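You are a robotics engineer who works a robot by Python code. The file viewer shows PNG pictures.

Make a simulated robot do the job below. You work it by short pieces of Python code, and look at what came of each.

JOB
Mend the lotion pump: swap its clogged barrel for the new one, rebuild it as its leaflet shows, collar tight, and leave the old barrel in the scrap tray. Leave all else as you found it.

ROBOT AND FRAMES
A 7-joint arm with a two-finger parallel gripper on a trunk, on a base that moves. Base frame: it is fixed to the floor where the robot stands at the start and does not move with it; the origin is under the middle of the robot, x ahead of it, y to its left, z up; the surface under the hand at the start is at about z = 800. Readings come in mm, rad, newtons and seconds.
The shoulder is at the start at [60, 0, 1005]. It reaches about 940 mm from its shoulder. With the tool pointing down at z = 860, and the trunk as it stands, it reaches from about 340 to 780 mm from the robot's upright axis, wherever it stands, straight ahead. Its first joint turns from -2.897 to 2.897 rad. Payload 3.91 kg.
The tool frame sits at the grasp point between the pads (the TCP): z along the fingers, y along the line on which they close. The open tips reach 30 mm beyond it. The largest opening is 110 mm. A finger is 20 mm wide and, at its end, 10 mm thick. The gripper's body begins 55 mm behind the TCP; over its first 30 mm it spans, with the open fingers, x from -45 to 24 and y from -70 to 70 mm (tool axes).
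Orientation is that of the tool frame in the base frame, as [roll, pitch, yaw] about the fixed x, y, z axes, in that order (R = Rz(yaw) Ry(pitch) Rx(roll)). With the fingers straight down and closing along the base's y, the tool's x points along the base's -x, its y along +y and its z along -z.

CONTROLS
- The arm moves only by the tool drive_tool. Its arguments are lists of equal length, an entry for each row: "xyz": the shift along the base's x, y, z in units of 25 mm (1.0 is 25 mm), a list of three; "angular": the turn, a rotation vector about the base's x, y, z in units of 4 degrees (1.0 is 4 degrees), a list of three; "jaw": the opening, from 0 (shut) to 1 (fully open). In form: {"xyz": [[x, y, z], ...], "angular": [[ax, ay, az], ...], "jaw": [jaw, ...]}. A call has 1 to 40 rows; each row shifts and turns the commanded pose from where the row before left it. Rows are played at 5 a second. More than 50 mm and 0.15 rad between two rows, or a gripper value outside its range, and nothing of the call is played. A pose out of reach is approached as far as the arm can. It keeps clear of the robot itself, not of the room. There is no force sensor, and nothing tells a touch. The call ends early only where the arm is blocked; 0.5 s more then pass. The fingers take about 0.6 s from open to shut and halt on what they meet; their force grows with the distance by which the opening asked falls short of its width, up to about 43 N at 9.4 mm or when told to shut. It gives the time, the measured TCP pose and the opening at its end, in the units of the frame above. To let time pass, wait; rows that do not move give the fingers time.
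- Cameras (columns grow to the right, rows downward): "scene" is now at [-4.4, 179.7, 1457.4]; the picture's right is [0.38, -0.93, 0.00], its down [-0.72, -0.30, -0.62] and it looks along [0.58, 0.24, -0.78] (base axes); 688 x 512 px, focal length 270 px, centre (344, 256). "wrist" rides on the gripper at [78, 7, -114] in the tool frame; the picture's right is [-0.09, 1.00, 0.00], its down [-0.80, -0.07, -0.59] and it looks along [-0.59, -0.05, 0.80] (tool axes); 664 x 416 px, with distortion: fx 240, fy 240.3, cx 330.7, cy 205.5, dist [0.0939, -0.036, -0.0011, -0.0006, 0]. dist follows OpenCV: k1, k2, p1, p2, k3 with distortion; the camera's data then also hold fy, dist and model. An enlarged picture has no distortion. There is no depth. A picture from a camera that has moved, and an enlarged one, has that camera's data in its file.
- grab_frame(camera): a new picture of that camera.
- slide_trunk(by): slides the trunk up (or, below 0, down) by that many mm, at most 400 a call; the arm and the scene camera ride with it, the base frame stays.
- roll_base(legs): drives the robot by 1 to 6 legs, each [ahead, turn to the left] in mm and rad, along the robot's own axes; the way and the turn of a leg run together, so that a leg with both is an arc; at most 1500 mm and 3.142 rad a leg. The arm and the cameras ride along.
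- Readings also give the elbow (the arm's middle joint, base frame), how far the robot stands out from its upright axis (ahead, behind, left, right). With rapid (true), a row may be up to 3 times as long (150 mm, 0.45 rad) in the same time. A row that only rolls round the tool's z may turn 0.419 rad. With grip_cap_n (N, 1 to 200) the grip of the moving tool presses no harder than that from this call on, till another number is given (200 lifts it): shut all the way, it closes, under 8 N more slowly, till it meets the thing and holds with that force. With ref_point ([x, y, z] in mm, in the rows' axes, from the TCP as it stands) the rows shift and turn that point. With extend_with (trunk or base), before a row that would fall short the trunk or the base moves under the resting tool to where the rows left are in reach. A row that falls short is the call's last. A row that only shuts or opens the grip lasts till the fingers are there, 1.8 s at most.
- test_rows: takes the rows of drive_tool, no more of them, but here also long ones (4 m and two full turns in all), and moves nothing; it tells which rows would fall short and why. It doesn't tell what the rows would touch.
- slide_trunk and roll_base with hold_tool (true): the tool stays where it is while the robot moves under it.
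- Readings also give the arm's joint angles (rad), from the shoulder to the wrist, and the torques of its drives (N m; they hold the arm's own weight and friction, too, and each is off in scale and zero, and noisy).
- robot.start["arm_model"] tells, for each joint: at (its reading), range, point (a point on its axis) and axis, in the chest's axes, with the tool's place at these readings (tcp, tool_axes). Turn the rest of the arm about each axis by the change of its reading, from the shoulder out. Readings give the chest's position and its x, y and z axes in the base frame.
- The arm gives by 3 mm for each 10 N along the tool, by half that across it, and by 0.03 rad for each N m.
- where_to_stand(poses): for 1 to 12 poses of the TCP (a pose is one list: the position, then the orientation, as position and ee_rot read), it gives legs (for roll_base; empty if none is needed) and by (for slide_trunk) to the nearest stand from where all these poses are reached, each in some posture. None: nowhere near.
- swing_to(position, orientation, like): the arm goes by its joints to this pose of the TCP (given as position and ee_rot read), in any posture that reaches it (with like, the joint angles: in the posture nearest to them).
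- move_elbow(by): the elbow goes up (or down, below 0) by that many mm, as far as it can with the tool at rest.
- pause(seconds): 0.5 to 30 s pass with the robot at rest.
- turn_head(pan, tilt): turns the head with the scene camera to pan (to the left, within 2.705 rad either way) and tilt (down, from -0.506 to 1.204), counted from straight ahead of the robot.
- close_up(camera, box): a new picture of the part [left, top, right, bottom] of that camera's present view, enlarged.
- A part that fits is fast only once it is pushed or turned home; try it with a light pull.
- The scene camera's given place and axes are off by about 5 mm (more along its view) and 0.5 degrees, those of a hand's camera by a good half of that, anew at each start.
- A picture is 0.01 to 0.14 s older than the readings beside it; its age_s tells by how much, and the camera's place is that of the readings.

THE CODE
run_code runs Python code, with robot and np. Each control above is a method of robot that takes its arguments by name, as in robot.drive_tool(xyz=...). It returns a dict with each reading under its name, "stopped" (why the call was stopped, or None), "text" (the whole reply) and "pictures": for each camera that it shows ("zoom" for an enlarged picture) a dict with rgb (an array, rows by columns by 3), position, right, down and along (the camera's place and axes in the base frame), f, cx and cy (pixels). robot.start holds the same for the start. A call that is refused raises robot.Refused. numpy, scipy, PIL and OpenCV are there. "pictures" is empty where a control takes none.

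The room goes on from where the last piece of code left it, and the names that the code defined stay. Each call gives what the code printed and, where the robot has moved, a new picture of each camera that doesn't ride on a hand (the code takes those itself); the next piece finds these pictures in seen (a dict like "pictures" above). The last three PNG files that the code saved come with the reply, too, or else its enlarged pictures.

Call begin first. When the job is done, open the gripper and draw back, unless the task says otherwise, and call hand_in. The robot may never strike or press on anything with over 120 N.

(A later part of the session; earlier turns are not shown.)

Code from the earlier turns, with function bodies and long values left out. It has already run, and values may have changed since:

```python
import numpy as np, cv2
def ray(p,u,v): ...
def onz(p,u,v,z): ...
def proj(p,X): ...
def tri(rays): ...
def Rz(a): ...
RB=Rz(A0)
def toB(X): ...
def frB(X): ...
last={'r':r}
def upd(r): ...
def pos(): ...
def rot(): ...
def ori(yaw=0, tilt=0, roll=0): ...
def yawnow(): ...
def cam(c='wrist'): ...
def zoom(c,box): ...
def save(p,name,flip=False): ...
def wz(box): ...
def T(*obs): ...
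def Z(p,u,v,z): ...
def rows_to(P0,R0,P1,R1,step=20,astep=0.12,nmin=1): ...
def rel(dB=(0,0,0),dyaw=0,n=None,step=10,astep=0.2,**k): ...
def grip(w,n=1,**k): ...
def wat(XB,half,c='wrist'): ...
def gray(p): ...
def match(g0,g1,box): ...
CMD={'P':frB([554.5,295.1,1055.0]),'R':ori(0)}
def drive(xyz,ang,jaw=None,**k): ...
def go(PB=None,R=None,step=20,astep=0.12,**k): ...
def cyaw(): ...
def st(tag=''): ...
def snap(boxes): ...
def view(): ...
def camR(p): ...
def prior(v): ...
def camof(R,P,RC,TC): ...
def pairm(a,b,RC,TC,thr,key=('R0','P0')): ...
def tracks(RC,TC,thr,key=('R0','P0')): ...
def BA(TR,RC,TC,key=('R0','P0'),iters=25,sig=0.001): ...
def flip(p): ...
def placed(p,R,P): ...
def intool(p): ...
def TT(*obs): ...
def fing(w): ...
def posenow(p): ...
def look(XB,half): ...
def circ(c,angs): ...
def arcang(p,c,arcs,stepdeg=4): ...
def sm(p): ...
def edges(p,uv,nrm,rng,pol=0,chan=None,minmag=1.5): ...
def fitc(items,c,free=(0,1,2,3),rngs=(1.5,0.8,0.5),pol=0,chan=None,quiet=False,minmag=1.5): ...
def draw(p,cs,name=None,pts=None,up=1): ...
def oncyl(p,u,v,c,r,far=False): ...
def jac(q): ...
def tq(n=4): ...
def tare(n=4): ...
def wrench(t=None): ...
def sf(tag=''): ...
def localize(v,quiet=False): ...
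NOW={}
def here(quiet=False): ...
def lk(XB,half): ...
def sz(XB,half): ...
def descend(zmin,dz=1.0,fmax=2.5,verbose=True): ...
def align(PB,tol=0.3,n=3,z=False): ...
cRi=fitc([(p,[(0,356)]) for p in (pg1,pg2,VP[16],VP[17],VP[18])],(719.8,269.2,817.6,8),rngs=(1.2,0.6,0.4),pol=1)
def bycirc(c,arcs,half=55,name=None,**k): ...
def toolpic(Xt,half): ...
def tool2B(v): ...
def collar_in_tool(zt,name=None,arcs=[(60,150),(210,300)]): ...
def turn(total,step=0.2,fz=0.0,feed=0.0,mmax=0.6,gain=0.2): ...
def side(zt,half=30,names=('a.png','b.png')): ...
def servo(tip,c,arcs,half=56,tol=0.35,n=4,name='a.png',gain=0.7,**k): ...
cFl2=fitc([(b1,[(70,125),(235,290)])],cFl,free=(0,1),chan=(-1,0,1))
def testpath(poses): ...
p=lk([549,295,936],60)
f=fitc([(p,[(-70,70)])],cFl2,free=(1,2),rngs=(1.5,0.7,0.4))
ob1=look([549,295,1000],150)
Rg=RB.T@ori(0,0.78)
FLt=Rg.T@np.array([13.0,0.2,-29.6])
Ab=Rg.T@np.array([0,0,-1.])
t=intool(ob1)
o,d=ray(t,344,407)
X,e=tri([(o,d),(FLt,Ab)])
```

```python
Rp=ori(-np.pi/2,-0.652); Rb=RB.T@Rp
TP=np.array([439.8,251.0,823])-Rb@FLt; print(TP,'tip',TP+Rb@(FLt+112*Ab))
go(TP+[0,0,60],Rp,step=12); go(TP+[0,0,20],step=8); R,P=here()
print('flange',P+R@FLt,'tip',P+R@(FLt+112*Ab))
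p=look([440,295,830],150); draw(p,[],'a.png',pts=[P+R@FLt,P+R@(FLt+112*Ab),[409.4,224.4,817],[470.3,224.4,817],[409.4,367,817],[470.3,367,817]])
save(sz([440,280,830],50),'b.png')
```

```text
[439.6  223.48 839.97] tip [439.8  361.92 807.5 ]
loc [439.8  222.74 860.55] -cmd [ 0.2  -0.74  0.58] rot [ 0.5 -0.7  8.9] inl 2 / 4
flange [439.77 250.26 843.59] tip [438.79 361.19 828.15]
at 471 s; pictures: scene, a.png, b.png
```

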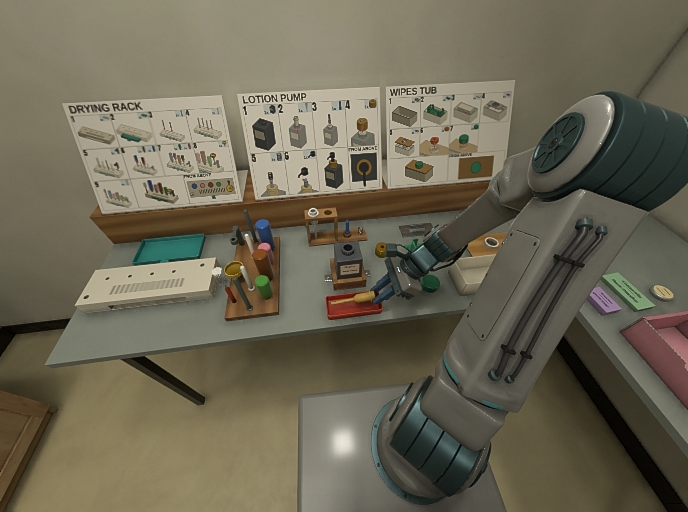

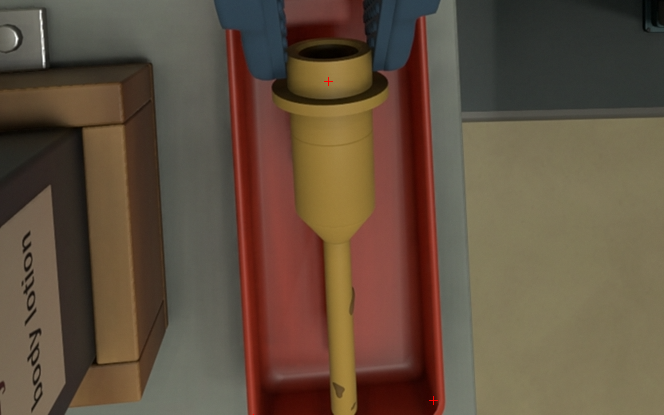

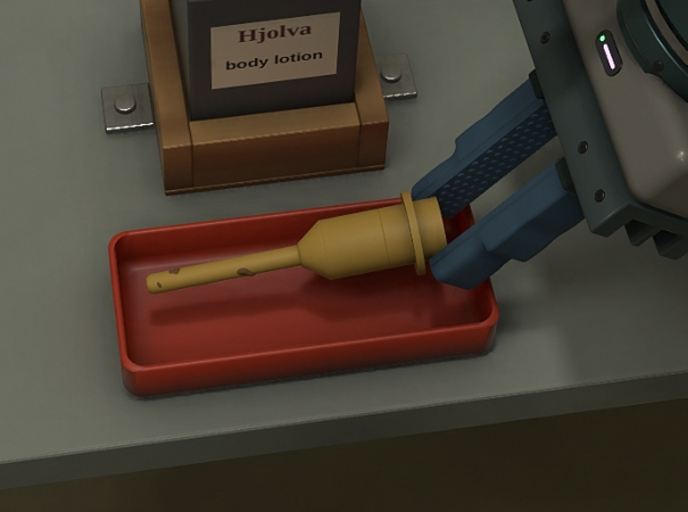

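```python
rel((0,2.0,-6),step=4); tare()
print(descend(TP[2]-2.5,dz=1.5,fmax=1.8))
save(look([440,295,812],150),'a.png'); save(sz([440,280,815],45),'b.png')
```

```text
cmd [439.6  225.48 852.47] yaw -1.57 err [ 0.4 -1.1  1.5] rerr [ 0  0 10] w 22.9 F [-0.1  0.4 -0.9] M [ 0.    0.02 -0.  ] 
 cmd [439.6  225.48 850.97] yaw -1.57 err [ 0.4 -1.6  1.9] rerr [ 0  0 10] w 22.9 F [-0.3  0.3  0.1] M [-0.12 -0.05 -0.05] 
 cmd [439.6  225.48 849.47] yaw -1.57 err [ 0.2 -2.4  0.1] rerr [ 0  0 10] w 22.9 F [-0.8  0.2  1. ] M [-0.19 -0.07 -0.08] 
 cmd [439.6  225.48 847.97] yaw -1.57 err [ 1.3 -0.8  1.4] rerr [ 0  0 10] w 22.9 F [-1.2  0.2  1.3] M [-0.26 -0.14 -0.14] 
 cmd [439.6  225.48 846.47] yaw -1.57 err [-1.5 -0.4  0.8] rerr [ 0  0 10] w 22.9 F [ 1.6  0.1 -1.1] M [-0.01  0.45  0.3 ] 
 cmd [439.6  225.48 844.97] yaw -1.57 err [ 0.4 -1.7  1.3] rerr [ 1  0 10] w 22.9 F [-1.1  0.8  1.6] M [-0.33 -0.15 -0.11] 
 cmd [439.6  225.48 843.47] yaw -1.57 err [ 0.3 -1.4  0.8] rerr [ 1  0 10] w 22.9 F [-1.4  0.5  0.9] M [-0.25 -0.26 -0.16] 
 cmd [439.6  225.48 841.97] yaw -1.57 err [-0.6 -1.2  0.9] rerr [ 1  0 10] w 22.9 F [-1.3  0.7  1.1] M [-0.33 -0.13 -0.14] 
 cmd [439.6  225.48 840.47] yaw -1.57 err [ 0.1 -0.6  1.3] rerr [ 1  0 10] w 22.9 F [-0.8  0.5  1.1] M [-0.3  -0.09 -0.07] 
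 cmd [439.6  225.48 838.97] yaw -1.57 err [-0.2 -1.1  1.2] rerr [0 0 8] w 22.9 F [-1.6  0.5  0.5] M [-0.19 -0.29 -0.17] 
 cmd [439.6  225.48 837.47] yaw -1.57 err [ 0.4 -0.3  2.5] rerr [0 0 8] w 22.9 F [-1.6  0.6  1.1] M [-0.38 -0.19 -0.19] 
end
at 482 s; pictures: scene, a.png, b.png
```

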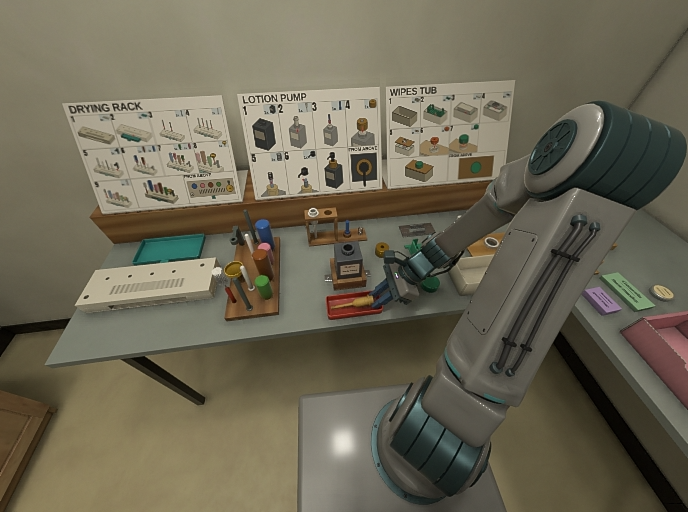

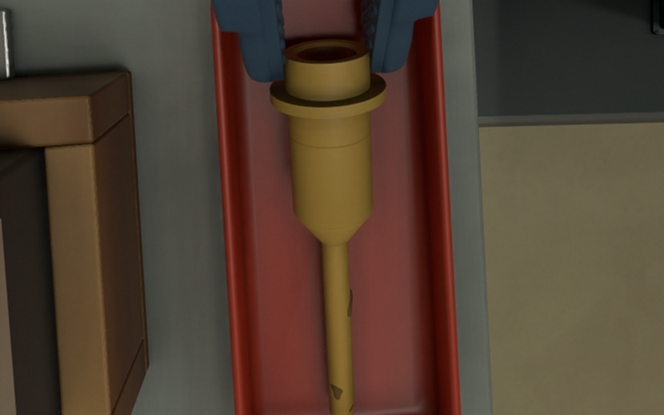

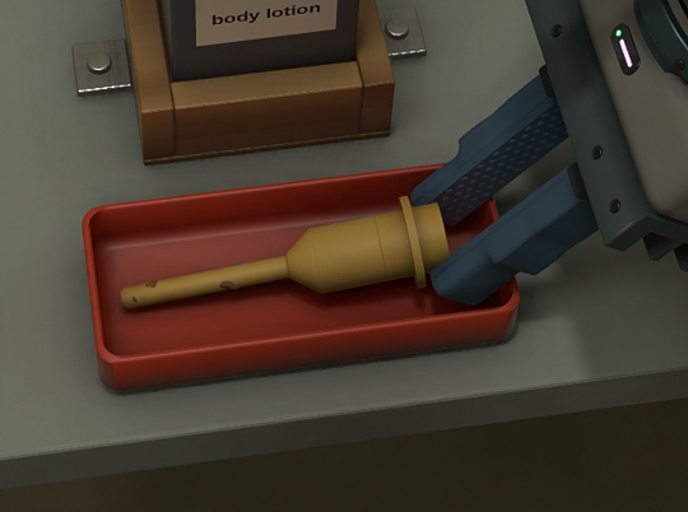

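```python
rel((0,0,-1)); rel(); sf()
grip(27); grip(31); rel(n=3); sf()
save(sz([440,280,815],45),'a.png')
rel((0,-6,14),step=4); rel((0,-10,40),step=10)
save(sz([440,280,815],45),'b.png')
go([440,225,1000],step=20); go([470,260,1040],ori(-0.8,-0.3),astep=0.1); go([549.3,295.5,1040],ori(0),astep=0.1); grip(42)
st(); print(last['r']['joint angles'])
```

```text
cmd [439.6  225.48 836.47] yaw -1.57 err [-0.3 -1.3  2.2] rerr [3 0 9] w 22.9 F [-0.6  0.1 -0.8] M [-0.25 -0.01 -0.02] 
 cmd [439.6  225.48 836.47] yaw -1.57 err [-0.2 -0.9  0.9] rerr [3 0 9] w 30.7 F [-1.9  0.7  0.9] M [-0.27 -0.31 -0.2 ] 
 cmd [ 549.3  295.5 1040. ] yaw 0.000 err [ 0.59 -1.18  1.4 ] rerr(mrad) [-2  0  8] w 41.7 tq [-0.15, -12.59, 1.86, -5.9, -0.05, 0.05, 0.04] 
[0.487, 0.286, 0.798, 1.819, -0.227, 1.129, 0.332]
at 494 s; pictures: scene, a.png, b.png
```

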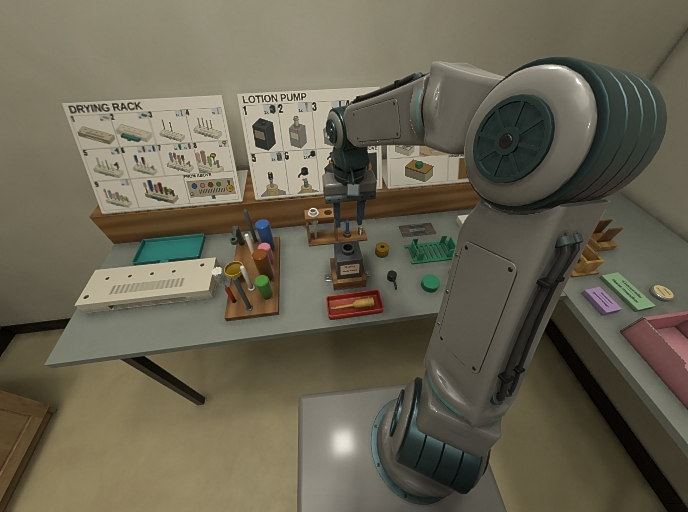

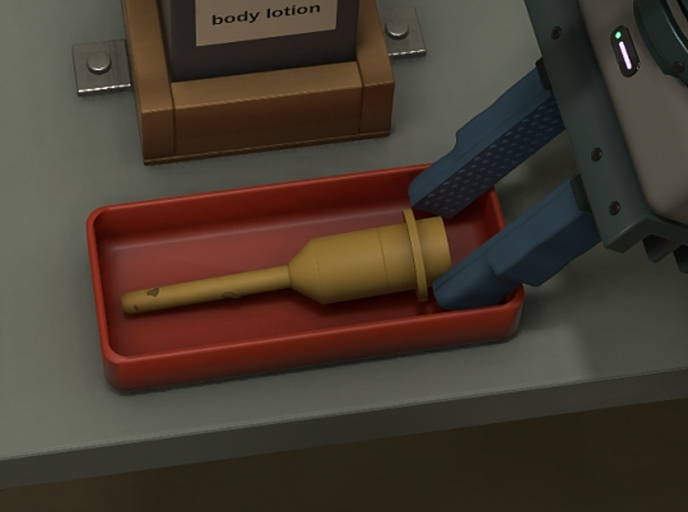

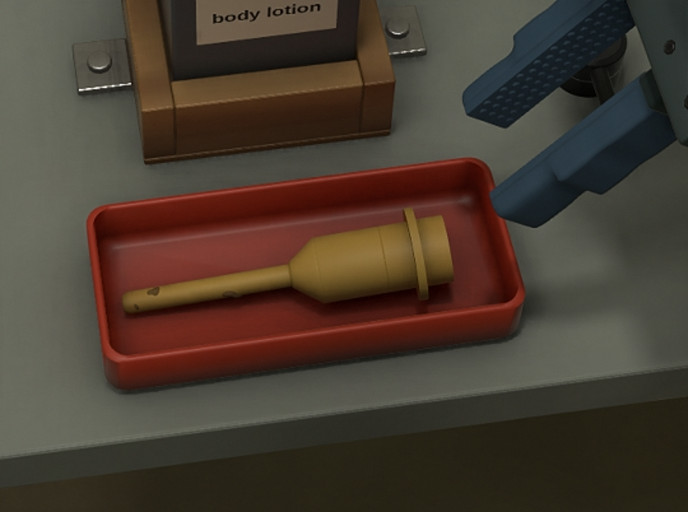

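```python
go([549.3,295.5,1000],step=10); here(); n1=lk([549,295.5,925],56)
go([600,295.5,1000]); here(); n2=lk([549,295.5,925],56)
go([510,295.5,1000]); here(); n3=lk([549,295.5,925],56)
cN=fitc([(p,[(0,356)]) for p in (n1,n2,n3)],(549.3,295.5,927,13),rngs=(1.5,0.7,0.4),pol=1)
draw(n1,[cN],'a.png'); draw(n2,[cN],'b.png')
go([560,320,1020]); go([690,377.3,1010]); here(); m1=lk([719.4,377.3,922],56)
go([745,377.3,1000]); here(); m2=lk([719.4,377.3,922],56)
go([719.4,377.3,985]); here(); m3=lk([719.4,377.3,922],56)
cNi=fitc([(p,[(0,356)]) for p in (m1,m2,m3)],(719.4,377.2,927,8.45),rngs=(1.2,0.7,0.4),pol=1)
cNf=fitc([(p,[(70,130),(230,290)]) for p in (m1,m2,m3)],(719.4,377.2,918,16.55),rngs=(1.5,0.7,0.4),pol=-1)
draw(m3,[cNi,cNf],'c.png')
```

```text
loc [ 549.35  294.34 1001.67] -cmd [ 0.05 -1.16  1.67] rot [-0.5 -2.1  5.8] inl 91 / 162
loc [ 599.    294.56 1000.8 ] -cmd [-1.   -0.94  0.8 ] rot [-1.2 -1.   5.8] inl 79 / 140
loc [ 510.37  296.11 1001.2 ] -cmd [0.37 0.61 1.2 ] rot [-0.6 -0.8  5.8] inl 66 / 96
circle [549.21 295.59 926.87  12.49] n 270 mad 0.02
loc [ 689.64  376.41 1011.73] -cmd [-0.36 -0.89  1.73] rot [-1.  -0.9  5.8] inl 25 / 55
loc [ 745.79  376.24 1002.28] -cmd [ 0.79 -1.06  2.28] rot [-1.3 -1.2  5.7] inl 11 / 26
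loc [720.45 376.39 987.11] -cmd [ 1.05 -0.91  2.11] rot [-1.  -1.5  6. ] inl 16 / 32
circle [719.46 378.23 926.6    8.44] n 270 mad 0.04
circle [719.43 378.21 917.71  16.46] n 96 mad 0.04
at 506 s; pictures: scene, a.png, b.png, c.png
```

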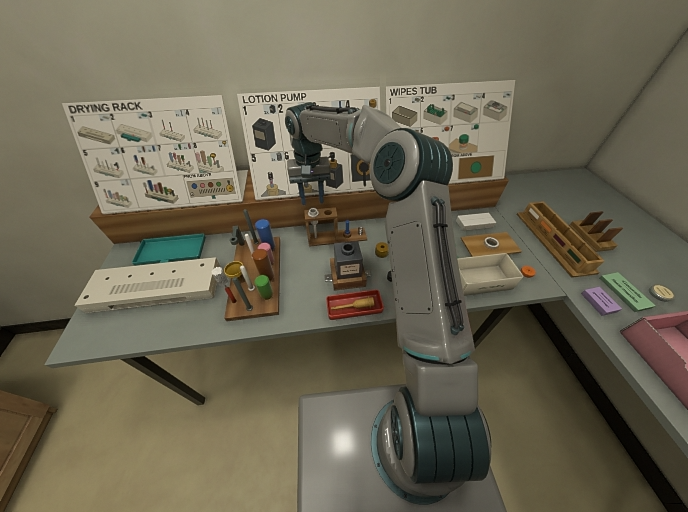

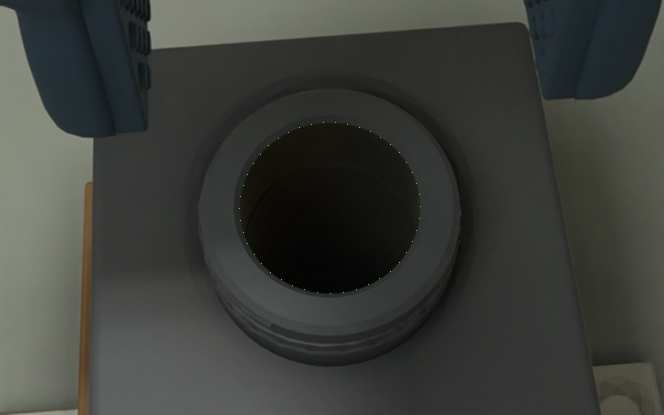

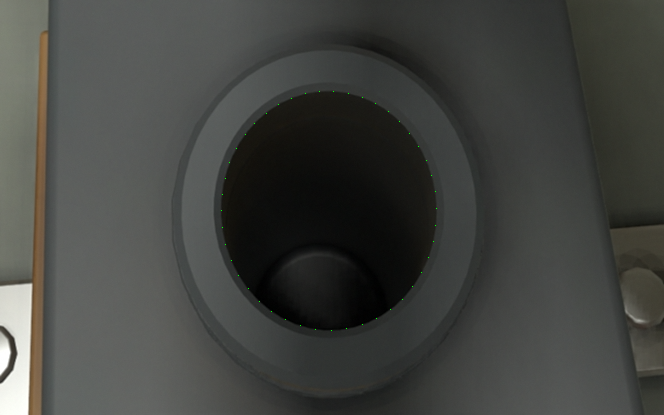

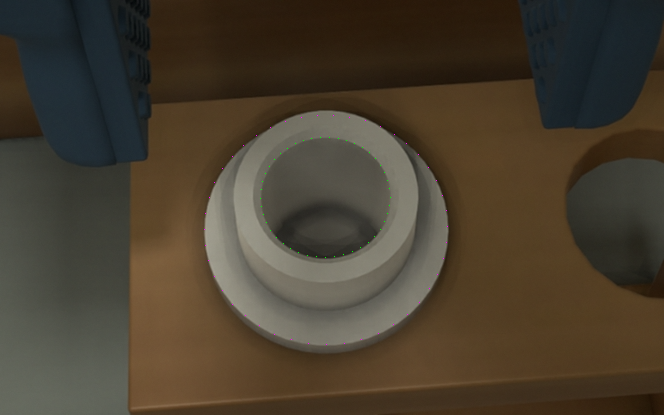

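```python
testpath([((719,378,947),ori(0)),((719,378,1085),ori(0)),((549,295,1085),ori(0))])
go([718.6,379.1,960],step=8); go([718.6,379.1,949],step=4)
def barrel_in_tool(zt,name='a.png'):
    rel(n=2); t=toolpic([0,0,zt+5],56)
    c=fitc([(t,[(0,356)])],(0,0,zt,8.44),free=(0,1,2),rngs=(2.5,1.2,0.6,0.4),pol=1); draw(t,[c],name); return c,t
R,P=here()
c,t=barrel_in_tool(P[2]-926.6); print('expected z',P[2]-926.6)
```

```text
4 every row is in reach
loc [719.68 378.89 950.64] -cmd [ 1.08 -0.21  1.64] rot [-0.6 -1.3  6.5] inl 3 / 15
circle [ 0.28 -0.81 24.04  8.44] n 90 mad 0.02
expected z 24.041135817037457
at 509 s; pictures: scene, a.png
```

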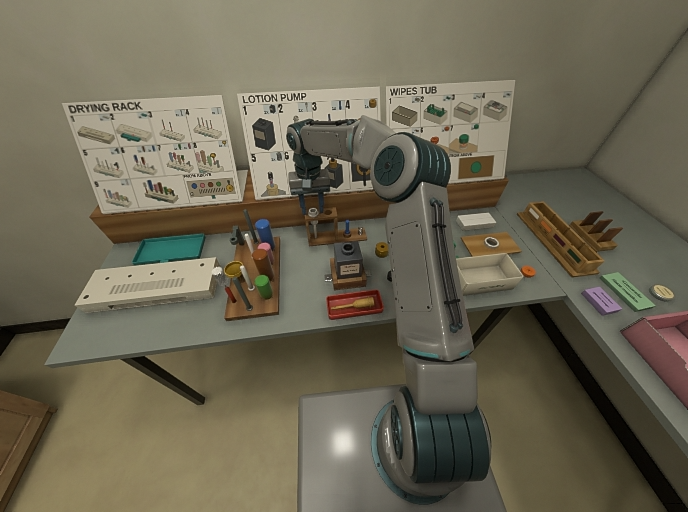

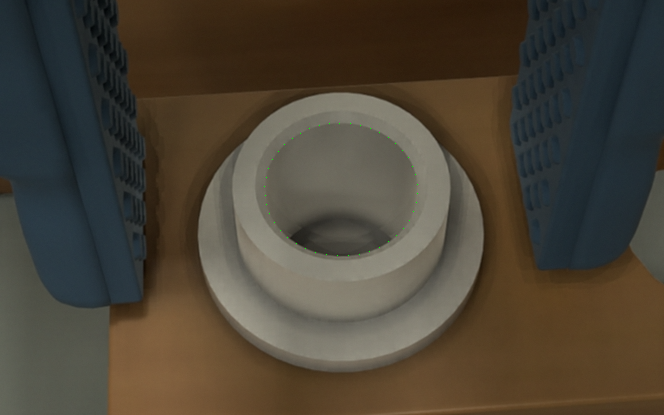

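```python
rel(tool2B([0.2,-0.7,1.7])); c,t=barrel_in_tool(22.3); tare()
grip(29); grip(0,grip_cap_n=35); rel(n=3); sf('shut'); c,t=barrel_in_tool(22.3)
for i in range(4):
    rel((0,0,2)); rel(); sf()
c,t=barrel_in_tool(22.3,'b.png')
rel((0,0,40),step=4); sf(); rel((0,0,85),step=6); sf()
c,t=barrel_in_tool(22.3,'b.png'); NB=c
save(sz([719,378,990],50),'c.png')
```

```text
circle [ 0.25  0.08 22.83  8.44] n 90 mad 0.02
shut cmd [718.4 378.4 947.3] yaw 0.00 err [ 0.6 -1.4  1.7] rerr [-2  0  8] w 22.8 F [-0.4 -0.1 -0.4] M [ 0.03 -0.1  -0.01] 
circle [ 0.27 -0.03 22.85  8.44] n 67 mad 0.03
 cmd [718.4 378.4 949.3] yaw 0.00 err [ 1.6 -0.8  1.6] rerr [-2  0  8] w 22.8 F [-0.1  0.1  0.2] M [-0.02 -0.05 -0.02] 
 cmd [718.4 378.4 951.3] yaw 0.00 err [ 1.5 -0.1  1.2] rerr [-2  0  8] w 22.8 F [-0.2 -0.2 -0.2] M [ 0.04 -0.05  0.  ] 
 cmd [718.4 378.4 953.3] yaw 0.00 err [1.4 0.8 1.7] rerr [-2  0  8] w 22.8 F [-0.5 -0.  -0.3] M [-0.01 -0.15 -0.02] 
 cmd [718.4 378.4 955.3] yaw 0.00 err [ 1.1 -0.1  1.4] rerr [-2  0  8] w 22.8 F [ 1.1  0.4 -0.1] M [-0.08  0.22 -0.02] 
circle [ 0.33 -0.04 22.75  8.44] n 73 mad 0.02
 cmd [718.4 378.4 995.3] yaw 0.00 err [-0.1 -0.8  0.7] rerr [-2  0  8] w 22.8 F [ 2.   0.7 -0. ] M [-0.14  0.38 -0.02] 
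 cmd [ 718.4  378.4 1080.3] yaw 0.00 err [ 0.8 -1.1  1.3] rerr [-2  0  8] w 22.8 F [1.5 0.7 0.1] M [-0.15  0.34 -0.08] 
circle [ 0.36 -0.03 22.7   8.44] n 90 mad 0.01
at 524 s; pictures: scene, a.png, b.png, c.png
```

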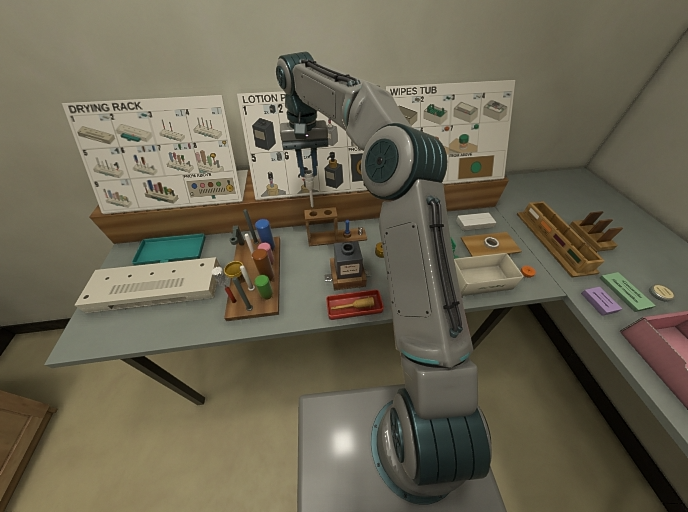

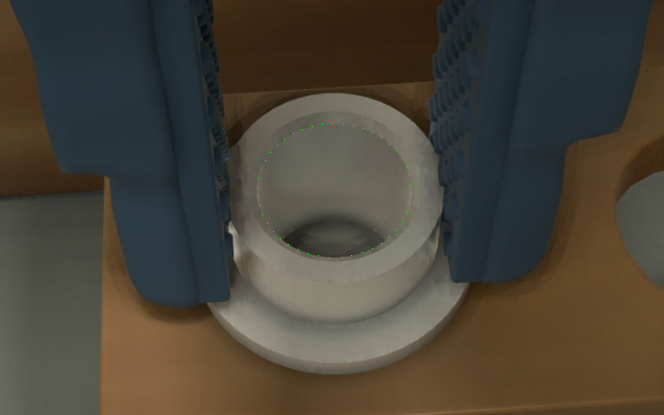

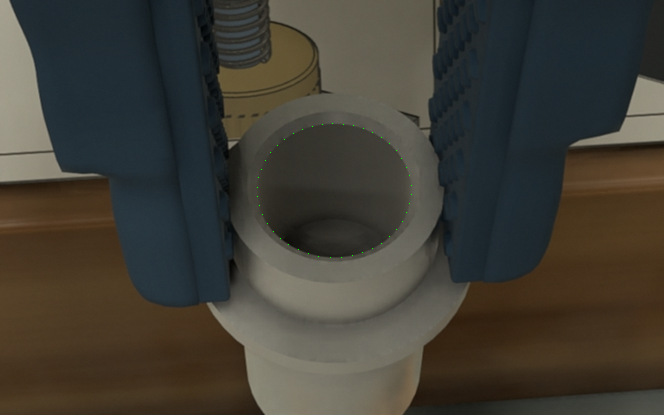

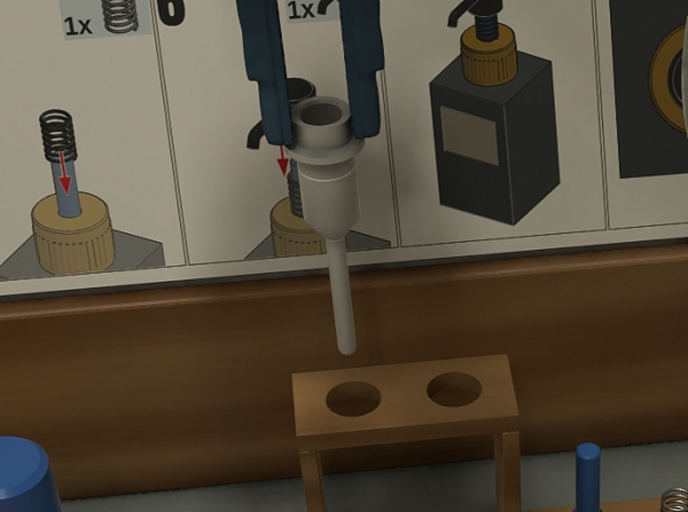

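```python
rel((0,0,10)); go([549.2,296.2,1092],step=15); R,P=here()
t=toolpic([0,0,70],70); 
ptsT=[[0.3,0,z] for z in (31.6,140)]
draw(t,[NB,(0.3,0,31.6,16.5),(0.3,0,66,12),(0.3,0,138,4)],'c.png')
SD=side(85,50)
```

```text
loc [ 548.9   296.25 1094.25] -cmd [-0.3   0.05  2.25] rot [-0.2 -1.   5.8] inl 167 / 221
at 537 s; pictures: scene, c.png, a.png, b.png
```

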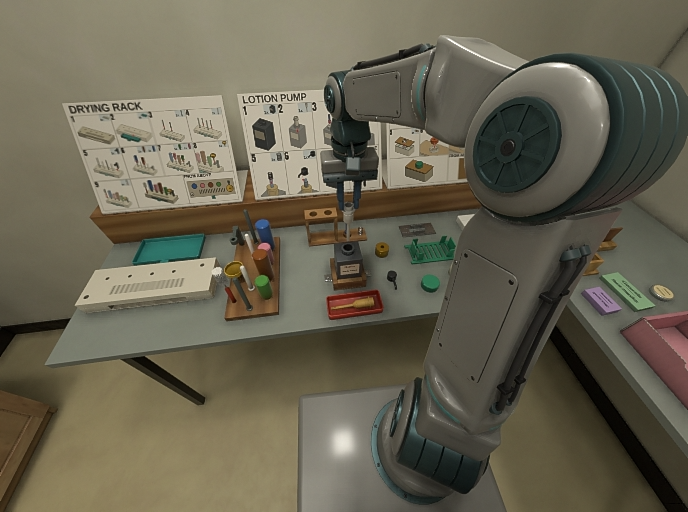

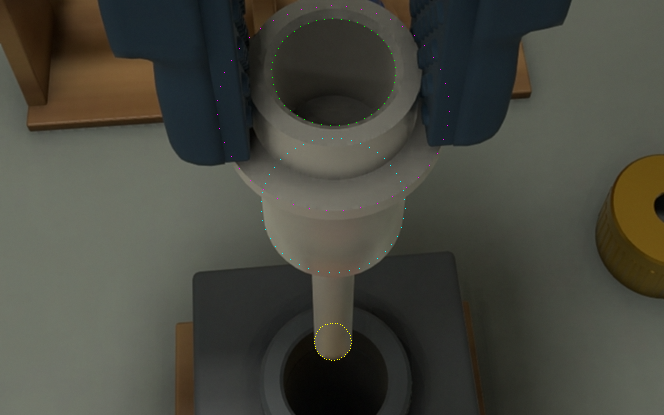

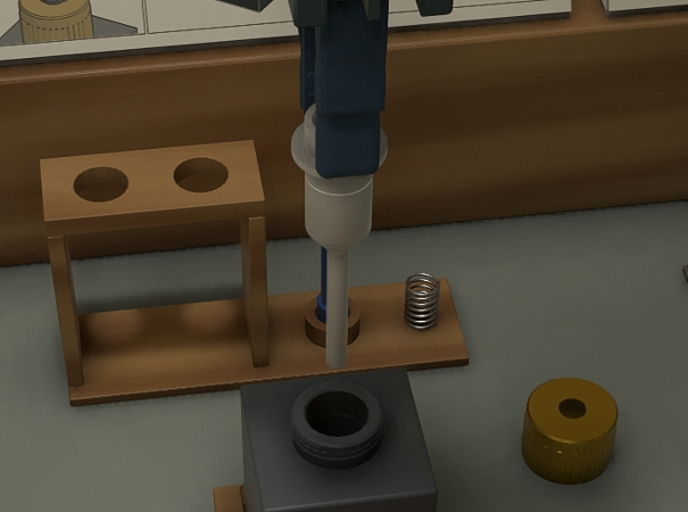

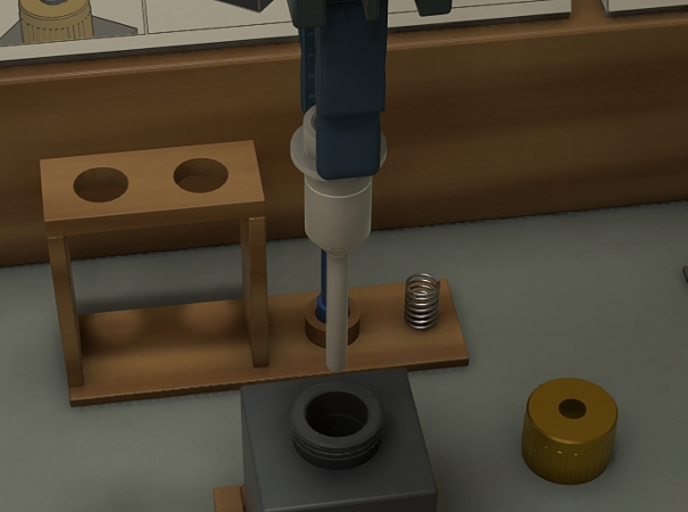

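```python
rel((0,0,-40),step=6); here(); rel((0,0,-45),step=6)
def servo2(tip,target,tol=0.3,n=4,gain=0.7):
    for i in range(n+1):
        R,P=here(True); X=P+R@np.array(tip,float); d=np.r_[target[0]-X[0],target[1]-X[1],0]
        print('  tip',X,'off',-d[:2],'P-cmd',P-toB(CMD['P']))
        if np.abs(d).max()<tol or i==n: break
        rel(d*gain)
    return d
servo2((0.3,0,66),cN); tare()
save(lk([549.2,295.6,940],56),'a.png')
print(descend(984,dz=2,fmax=3))
save(look([549.2,295.6,935],56),'b.png')
```

```text
loc [ 549.61  295.88 1054.69] -cmd [ 0.41 -0.32  2.69] rot [-2.2 -5.3  4. ] inl 159 / 222
  tip [549.63 295.59 943.53] off [0.42 0.  ] P-cmd [ 0.38 -0.46  2.53]
  tip [549.7  295.63 943.63] off [0.49 0.03] P-cmd [ 0.73 -0.41  2.63]
  tip [548.7  295.73 943.61] off [-0.51  0.14] P-cmd [ 0.11 -0.32  2.61]
  tip [549.56 294.73 943.35] off [ 0.35 -0.86] P-cmd [ 0.58 -1.18  2.35]
  tip [548.84 295.84 942.32] off [-0.38  0.25] P-cmd [ 0.1  -0.72  1.32]
 cmd [ 548.68  296.68 1005.  ] yaw 0.00 err [ 0.3 -0.6  2.4] rerr [-2 -5  4] w 22.8 F [-0.6 -0.2  0.2] M [ 0.11 -0.11  0.04] 
 cmd [ 548.68  296.68 1003.  ] yaw 0.00 err [ 0.2 -1.   1.1] rerr [-2 -5  4] w 22.8 F [-0.7 -0.1  0.5] M [ 0.02 -0.07  0.05] 
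 cmd [ 548.68  296.68 1001.  ] yaw 0.00 err [ 0.3 -0.   1.5] rerr [-2 -5  7] w 22.8 F [-1.2 -0.1  0.6] M [ 0.03 -0.19  0.03] 
 cmd [548.68 296.68 999.  ] yaw 0.00 err [-0.1 -2.   3.7] rerr [-2 -5  7] w 22.8 F [-0.5  0.1  0.6] M [-0.03 -0.09 -0.  ] 
 cmd [548.68 296.68 997.  ] yaw 0.00 err [ 0.1 -0.8  3.3] rerr [-2 -5  7] w 22.8 F [-1.6 -0.2  0.6] M [ 0.09 -0.33  0.03] 
 cmd [548.68 296.68 995.  ] yaw 0.00 err [-0.1  0.2  1.4] rerr [-3 -6  4] w 22.8 F [-1.9 -0.4  1.4] M [ 0.11 -0.35  0.01] 
 cmd [548.68 296.68 993.  ] yaw 0.00 err [ 0.5 -0.1  2.5] rerr [-4 -6  4] w 22.8 F [-0.1  0.6  0. ] M [ 0.01 -0.05  0.05] 
 cmd [548.68 296.68 991.  ] yaw 0.00 err [ 1.3 -0.9  2.8] rerr [-4 -6  4] w 22.8 F [-0.8  0.4  0.8] M [-0.03 -0.13 -0.02] 
 cmd [548.68 296.68 989.  ] yaw 0.00 err [-0.1 -0.1  3.9] rerr [-4 -6  4] w 22.8 F [-0.1  0.1  0.9] M [0.1  0.01 0.04] 
 cmd [548.68 296.68 987.  ] yaw 0.00 err [ 0.2 -0.2  1.7] rerr [-4 -6  4] w 22.8 F [-2.4 -0.3  0.7] M [ 0.19 -0.49  0.04] 
 cmd [548.68 296.68 985.  ] yaw 0.00 err [0.4 0.1 2.9] rerr [-4 -4  4] w 22.8 F [-0.7  0.6  1. ] M [ 0.23 -0.41  0.04] 
end
at 555 s; pictures: scene, a.png, b.png
```

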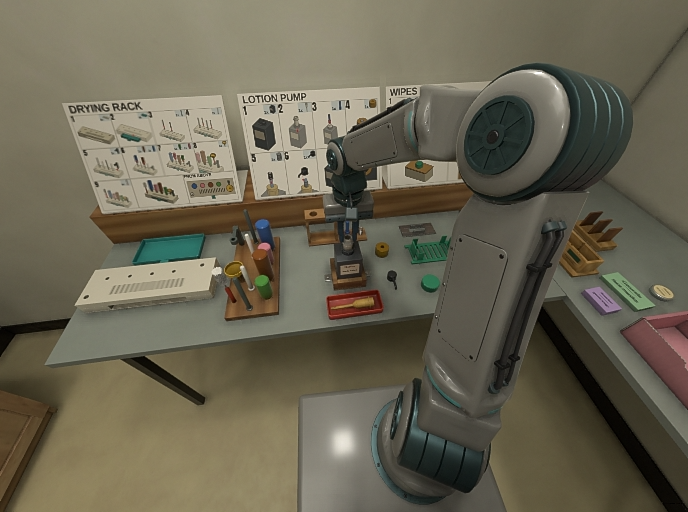

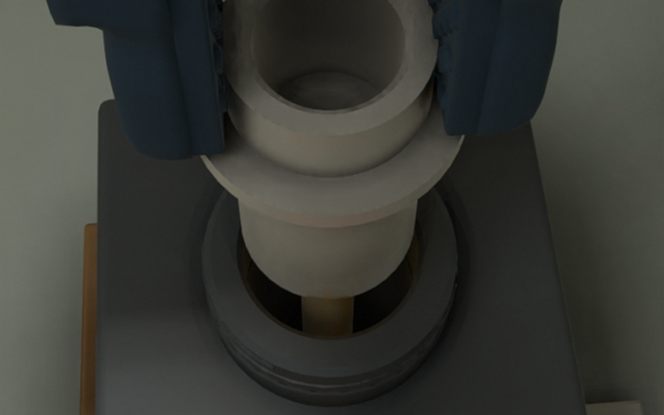

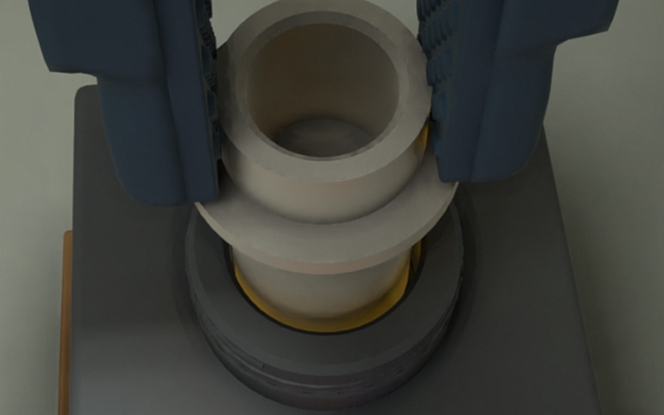

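```python
tare(); print(descend(965,dz=2.5,fmax=3)); tare(); print(descend(956,dz=1,fmax=4))
R,P=here(); c,t=barrel_in_tool(22.7); print('ring z',P[2]-c[2])
save(sz([549,295.5,935],35),'b.png')
```

```text
cmd [548.68 296.68 982.5 ] yaw 0.00 err [ 1.2 -1.6  2.1] rerr [-4 -6  4] w 22.8 F [-2.  -1.2  0.2] M [ 0.22 -0.16  0.04] 
 cmd [548.68 296.68 980.  ] yaw 0.00 err [ 0.5 -0.7  3.5] rerr [-4 -6  4] w 22.8 F [-2.3 -1.   0.5] M [ 0.12 -0.17  0.01] 
 cmd [548.68 296.68 977.5 ] yaw 0.00 err [ 1.8 -2.4  3. ] rerr [-4 -6  4] w 22.8 F [-2.  -0.9 -0.3] M [ 0.07 -0.11  0.03] 
 cmd [548.68 296.68 975.  ] yaw 0.00 err [ 0.8 -0.6  2. ] rerr [-4 -6  4] w 22.8 F [-2.5 -0.9  0.4] M [ 0.05 -0.22  0.02] 
 cmd [548.68 296.68 972.5 ] yaw 0.00 err [ 0.6 -0.8  2. ] rerr [-4 -6  4] w 22.8 F [-2.8 -1.   0.9] M [ 0.05 -0.23  0.02] 
 cmd [548.68 296.68 970.  ] yaw 0.00 err [0.4 0.6 2. ] rerr [-4 -6  4] w 22.8 F [-2.9 -1.   0.8] M [-0.02 -0.26  0.  ] 
 cmd [548.68 296.68 967.5 ] yaw 0.00 err [ 0.6 -0.2  2.7] rerr [-4 -6  4] w 22.8 F [-2.2 -0.8  1.4] M [-0.04 -0.07  0.  ] 
 cmd [548.68 296.68 965.  ] yaw 0.00 err [ 1.1 -0.1  1. ] rerr [-4 -6  4] w 22.8 F [-1.9 -0.7 -0.1] M [-0.08 -0.1   0.01] 
end
 cmd [548.68 296.68 964.  ] yaw 0.00 err [0.4 0.2 1.9] rerr [-4 -6  4] w 22.8 F [ 0.3  0.3 -0.4] M [-0.03  0.08  0.02] 
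 cmd [548.68 296.68 963.  ] yaw 0.00 err [0.  0.4 1.7] rerr [-4 -6  4] w 22.8 F [ 0.   0.4 -0. ] M [-0.08  0.05 -0.01] 
 cmd [548.68 296.68 962.  ] yaw 0.00 err [0.  0.4 2.7] rerr [-4 -6  4] w 22.8 F [ 0.2  0.4 -0.1] M [-0.08  0.03  0.01] 
 cmd [548.68 296.68 961.  ] yaw 0.00 err [-0.1 -0.6  2.2] rerr [-3 -6  4] w 22.8 F [ 0.2  0.2 -0.6] M [-0.03  0.04 -0.  ] 
 cmd [548.68 296.68 960.  ] yaw 0.00 err [-0.1 -0.6  3.2] rerr [-3 -6  4] w 22.8 F [-0.3  0.2 -2.7] M [ 0.02 -0.08  0.02] 
 cmd [548.68 296.68 959.  ] yaw 0.00 err [-0.  -0.7  4.2] rerr [-3 -6  4] w 22.8 F [ 0.6  0.7 -5. ] M [-0.06  0.05  0.02] 
touch
loc [549.01 296.47 962.69] -cmd [ 0.34 -0.21  3.69] rot [-2.8 -5.5  4.1] inl 40 / 80
circle [ 0.28 -0.06 22.86  8.44] n 81 mad 0.01
ring z 939.8253951267154
at 570 s; pictures: scene, a.png, b.png
```

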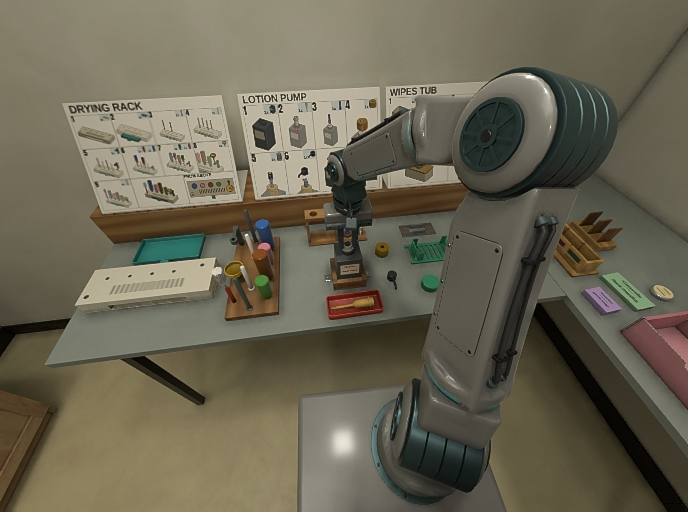

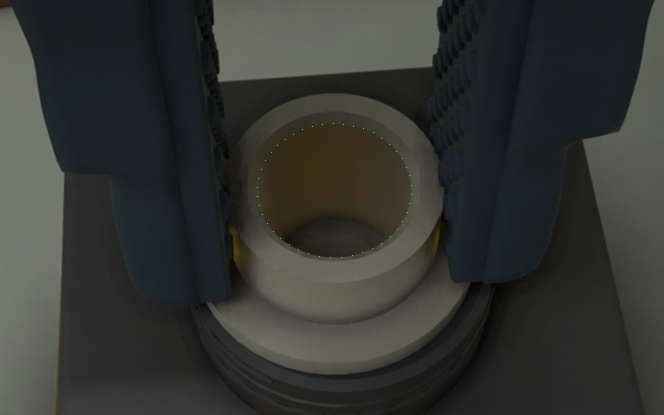

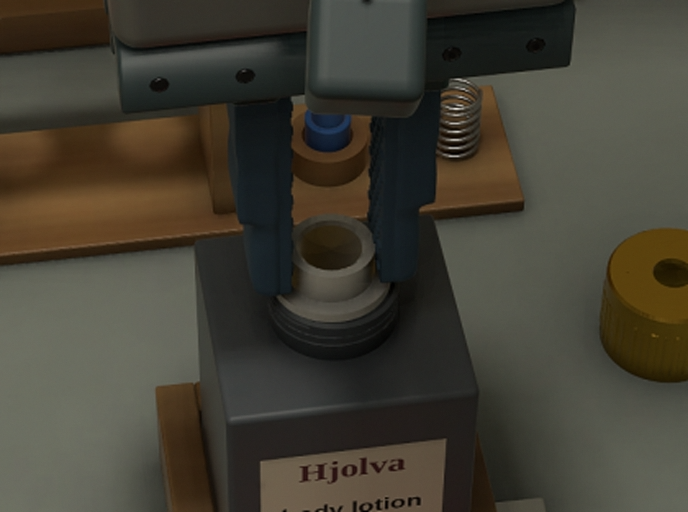

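```python
rel((0,0,1.4)); grip(28); grip(40); rel(n=2); rel((0,0,35),step=6); here()
p=lk([549,295.5,935],56); cB=fitc([(p,[(0,356)])],(549.2,295.6,939.9,8.44),free=(0,1),pol=1); draw(p,[cB],'a.png')
go([549,296,1020]); go([718.5,270,1000]); grip(24); go([718.5,270,915],step=10)
P=bycirc(cRi,[(-60,60)],56,None,pol=1)
p=lk([719,269.6,845],56); 
pt_=fitc([(p,[(90,270)])],(719,269.6,867.8,5.85),free=(0,1),rngs=(2,1,0.5),chan=(1,0,-1))
ps_=fitc([(p,[(60,110),(250,300)])],(719,269.6,826,8),free=(0,1),rngs=(1.5,1,0.5),chan=(1,0,-1))
draw(p,[pt_,ps_,cRi],'b.png')
```

```text
loc [548.17 295.92 997.23] -cmd [-0.5  -0.76  1.83] rot [-2.  -4.7  3.6] inl 86 / 139
circle [549.36 296.37 939.9    8.44] n 90 mad 0.03
tool at [720.81 269.56 916.89] -cmd [ 2.31 -0.44  1.89]
circle [719.4  269.42 867.8    5.85] n 46 mad 0.04
circle [719.38 269.39 826.     8.  ] n 26 mad 0.04
at 581 s; pictures: scene, a.png, b.png
```

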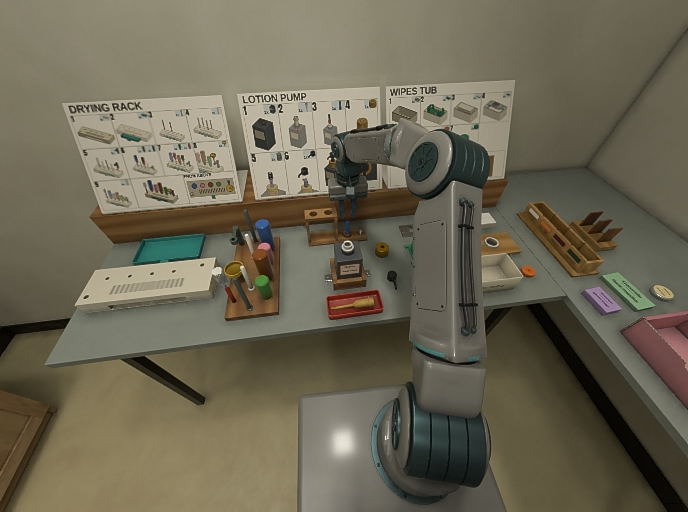

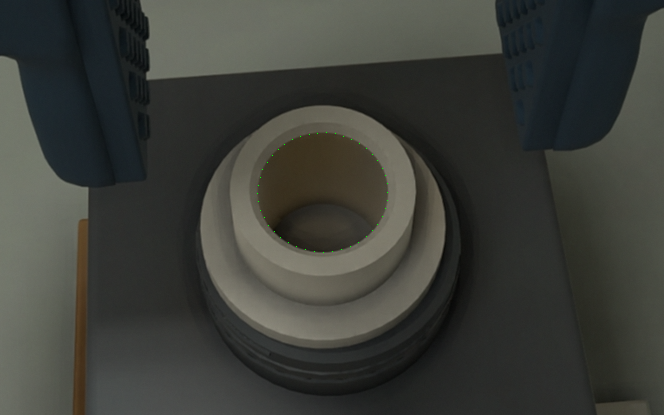

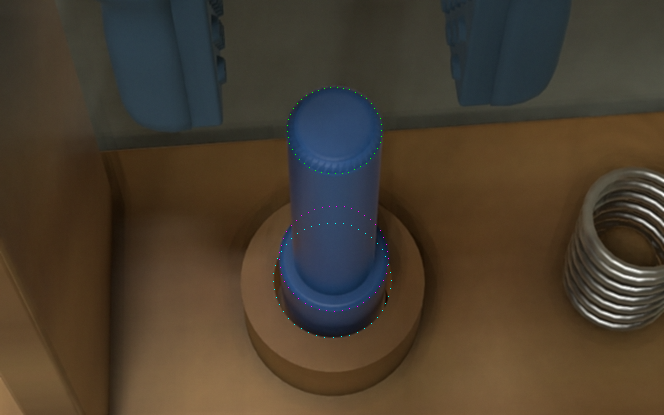

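```python
rel((-1.6,0,-25),step=6); rel((0,0,-12.8),step=4)
def piston_in_tool(zt,name='a.png',arcs=[(90,270)]):
    rel(n=2); t=toolpic([0,0,40],56)
    c=fitc([(t,arcs)],(0,0,zt,5.85),free=(0,1),rngs=(2.5,1.2,0.6,0.4),chan=(1,0,-1)); draw(t,[c],name); return c,t
P=bycirc(cRi,[(-60,60)],56,None,pol=1)
c,t=piston_in_tool(P[2]-867.8)
if max(abs(c[0]),abs(c[1]))>0.5: rel(tool2B([c[0]*0.7,c[1]*0.8,0])); c,t=piston_in_tool(P[2]-867.8)
tare(); grip(17); grip(0,grip_cap_n=25); rel(n=3); sf('shut')
for i in range(4):
    rel((0,0,4),n=2); rel(); sf()
rel((0,0,30),step=8); go([718,269,1040],step=15); go([549.3,296.8,1040],step=15); here()
pt=toolpic([0,0,45],56)
top=fitc([(pt,[(140,220)])],(0.3,0,11,5.85),free=(0,1),rngs=(1.5,0.6,0.4))
sh=fitc([(pt,[(-100,100)])],(0.5,0,52.5,8),free=(0,1,2),rngs=(1.5,0.8,0.4))
bt=fitc([(pt,[(-70,70)])],(sh[0],sh[1],71,8),free=(1,2),rngs=(2,0.8,0.4),chan=(1,0,-1))
draw(pt,[top,sh,bt],'c.png')
SD=side(45,34)
```

```text
tool at [718.45 269.41 878.27] -cmd [ 1.55 -0.59  1.07]
circle [-0.78  0.1  10.47  5.85] n 46 mad 0.06
circle [ 0.13  0.14 10.47  5.85] n 46 mad 0.06
shut cmd [717.45 270.08 877.2 ] yaw 0.00 err [0.6 0.2 2.8] rerr [-2 -2 13] w 10.7 F [0.8 0.5 0. ] M [-0.13  0.2  -0.  ] 
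 cmd [717.45 270.08 881.2 ] yaw 0.00 err [ 0.2 -0.7  2.8] rerr [-2 -2 13] w 10.7 F [ 1.8  0.3 -0.1] M [-0.1   0.34 -0.03] 
 cmd [717.45 270.08 885.2 ] yaw 0.00 err [0.  1.  2.7] rerr [-2 -2 13] w 10.7 F [ 1.1  0.2 -0.7] M [-0.08  0.21 -0.01] 
 cmd [717.45 270.08 889.2 ] yaw 0.00 err [0.9 0.4 3.3] rerr [-2 -2 13] w 10.7 F [ 1.5  0.4 -0.5] M [-0.09  0.31 -0.  ] 
 cmd [717.45 270.08 893.2 ] yaw 0.00 err [1.6 0.8 4. ] rerr [-2 -2 13] w 10.7 F [ 1.5  0.2 -0.1] M [-0.04  0.3   0.03] 
loc [ 549.43  298.06 1041.53] -cmd [0.13 1.26 1.53] rot [-2.  -2.8 10.9] inl 137 / 196
circle [-0.03 -0.08 11.    5.85] n 21 mad 0.02
circle [ 0.31  0.   52.13  8.  ] n 51 mad 0.03
circle [ 0.31  0.04 70.49  8.  ] n 36 mad 0.03
at 609 s; pictures: scene, c.png, a.png, b.png
```

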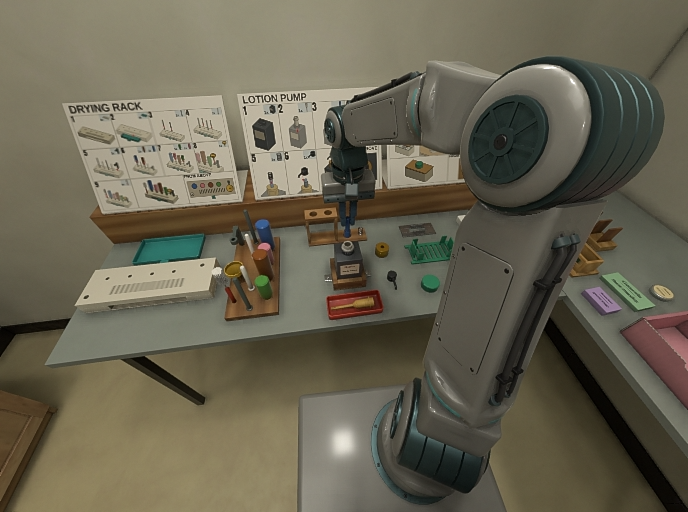

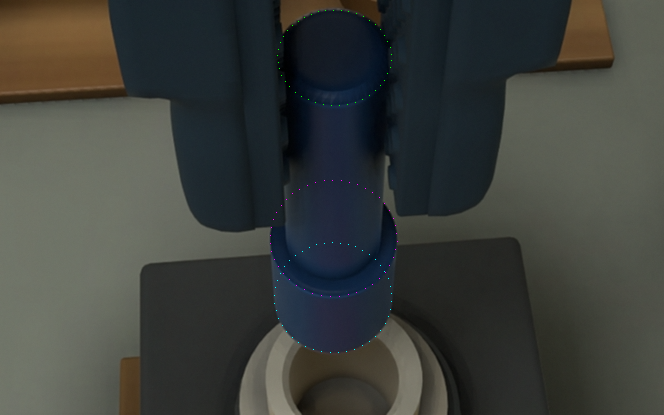

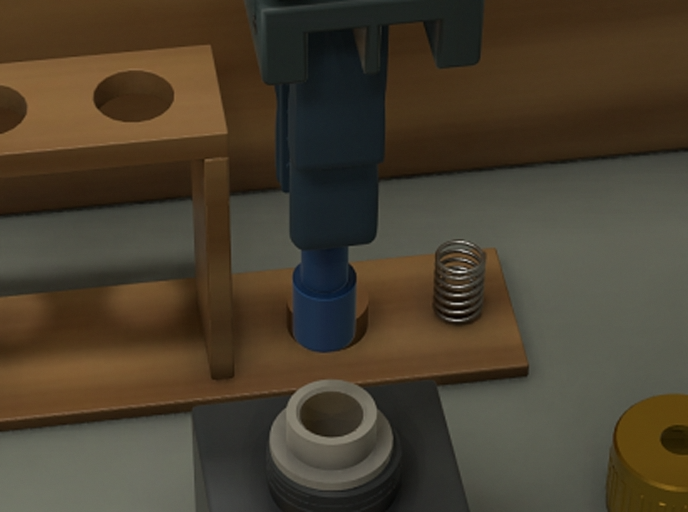

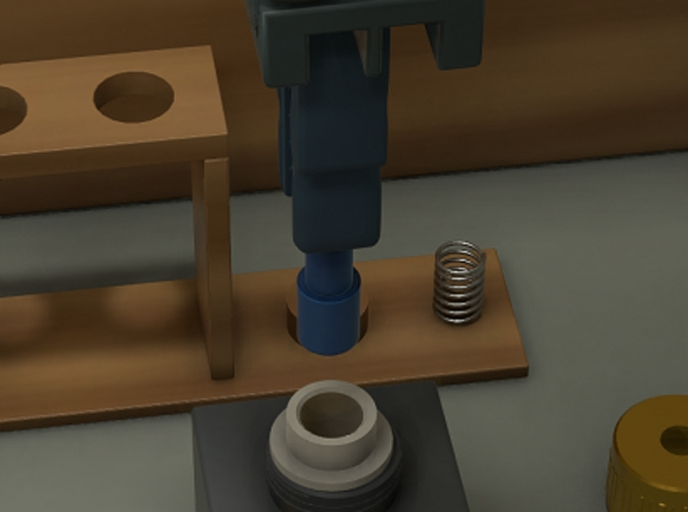

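```python
go([549.3,295.6,1025],step=6); go([549.3,295.6,1015.5],step=4)
def servo3(tip,c,arcs,half=56,tol=0.3,n=5,name='a.png',gain=0.6,**k):
    for i in range(n+1):
        R,P=here(True); p=lk(c[:3],half); f=fitc([(p,arcs)],c,free=(0,1),quiet=True,**k); draw(p,[f],name)
        X=P+R@np.array(tip,float); d=np.r_[f[0]-X[0],f[1]-X[1],0]
        print('  tip',X,'target',f[:2],'off',-d[:2])
        if np.abs(d).max()<tol or i==n: break
        rel(d*gain)
    return d
servo3((-0.1,0,72),cB,[(-60,60)],pol=1,rngs=(1.0,0.6,0.4)); tare()
print(descend(1003,dz=1,fmax=2.5))
save(look([549.3,296,950],56),'b.png')
```

```text
tip [550.42 295.74 946.81] target [548.84 296.72] off [ 1.59 -0.98]
  tip [549.33 295.96 946.72] target [548.69 296.68] off [ 0.64 -0.72]
  tip [548.57 297.2  946.5 ] target [548.84 296.76] off [-0.26  0.44]
  tip [548.67 296.44 946.34] target [548.63 296.26] off [0.03 0.18]
 cmd [ 548.12  296.36 1014.5 ] yaw 0.00 err [-0.4  1.1  2.2] rerr [ 1 -6  6] w 10.7 F [0.4 0.1 0.3] M [0.02 0.09 0.02] 
 cmd [ 548.12  296.36 1013.5 ] yaw 0.00 err [ 0.4 -0.6  1.8] rerr [ 1 -6  6] w 10.7 F [-1.1 -0.5  0.4] M [ 0.15 -0.22  0.  ] 
 cmd [ 548.12  296.36 1012.5 ] yaw 0.00 err [ 0.5 -0.7  2.9] rerr [ 1 -6  6] w 10.7 F [-0.2 -0.2  0.3] M [ 0.07 -0.03  0.  ] 
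 cmd [ 548.12  296.36 1011.5 ] yaw 0.00 err [-0.5 -0.2  3.2] rerr [ 1 -6  6] w 10.7 F [ 0.  -0.2  0.2] M [ 0.04 -0.    0.01] 
 cmd [ 548.12  296.36 1010.5 ] yaw 0.00 err [-0.3  2.2  1.7] rerr [ 1 -6  6] w 10.7 F [-0.7 -0.2  0.4] M [ 0.05 -0.15  0.01] 
 cmd [ 548.12  296.36 1009.5 ] yaw 0.00 err [0.5 0.3 0.9] rerr [ 1 -6  6] w 10.7 F [-0.8 -0.4 -0. ] M [ 0.12 -0.16 -0.01] 
 cmd [ 548.12  296.36 1008.5 ] yaw 0.00 err [0.3 0.2 2.4] rerr [ 1 -6  6] w 10.7 F [-1.1 -0.   0.4] M [-0.01 -0.2  -0.01] 
 cmd [ 548.12  296.36 1007.5 ] yaw 0.00 err [ 0.1 -0.3  2.7] rerr [ 1 -6  6] w 10.7 F [-1.6 -0.3  0.6] M [ 0.12 -0.3   0.  ] 
 cmd [ 548.12  296.36 1006.5 ] yaw 0.00 err [ 0.1 -0.3  3.7] rerr [ 1 -6  6] w 10.7 F [-0.8 -0.2  0.4] M [ 0.07 -0.15  0.  ] 
 cmd [ 548.12  296.36 1005.5 ] yaw 0.00 err [ 0.7 -0.3  3.1] rerr [ 1 -6  6] w 10.7 F [-1.8 -0.8  0.3] M [ 0.18 -0.33  0.03] 
 cmd [ 548.12  296.36 1004.5 ] yaw 0.00 err [0.6 0.5 2.5] rerr [ 1 -6  6] w 10.7 F [-1.4 -0.2  0.6] M [ 0.12 -0.25  0.01] 
 cmd [ 548.12  296.36 1003.5 ] yaw 0.00 err [0.6 0.5 3.6] rerr [ 1 -6  6] w 10.7 F [-1.5 -0.2  0.3] M [ 0.05 -0.31  0.01] 
end
at 624 s; pictures: scene, a.png, b.png
```

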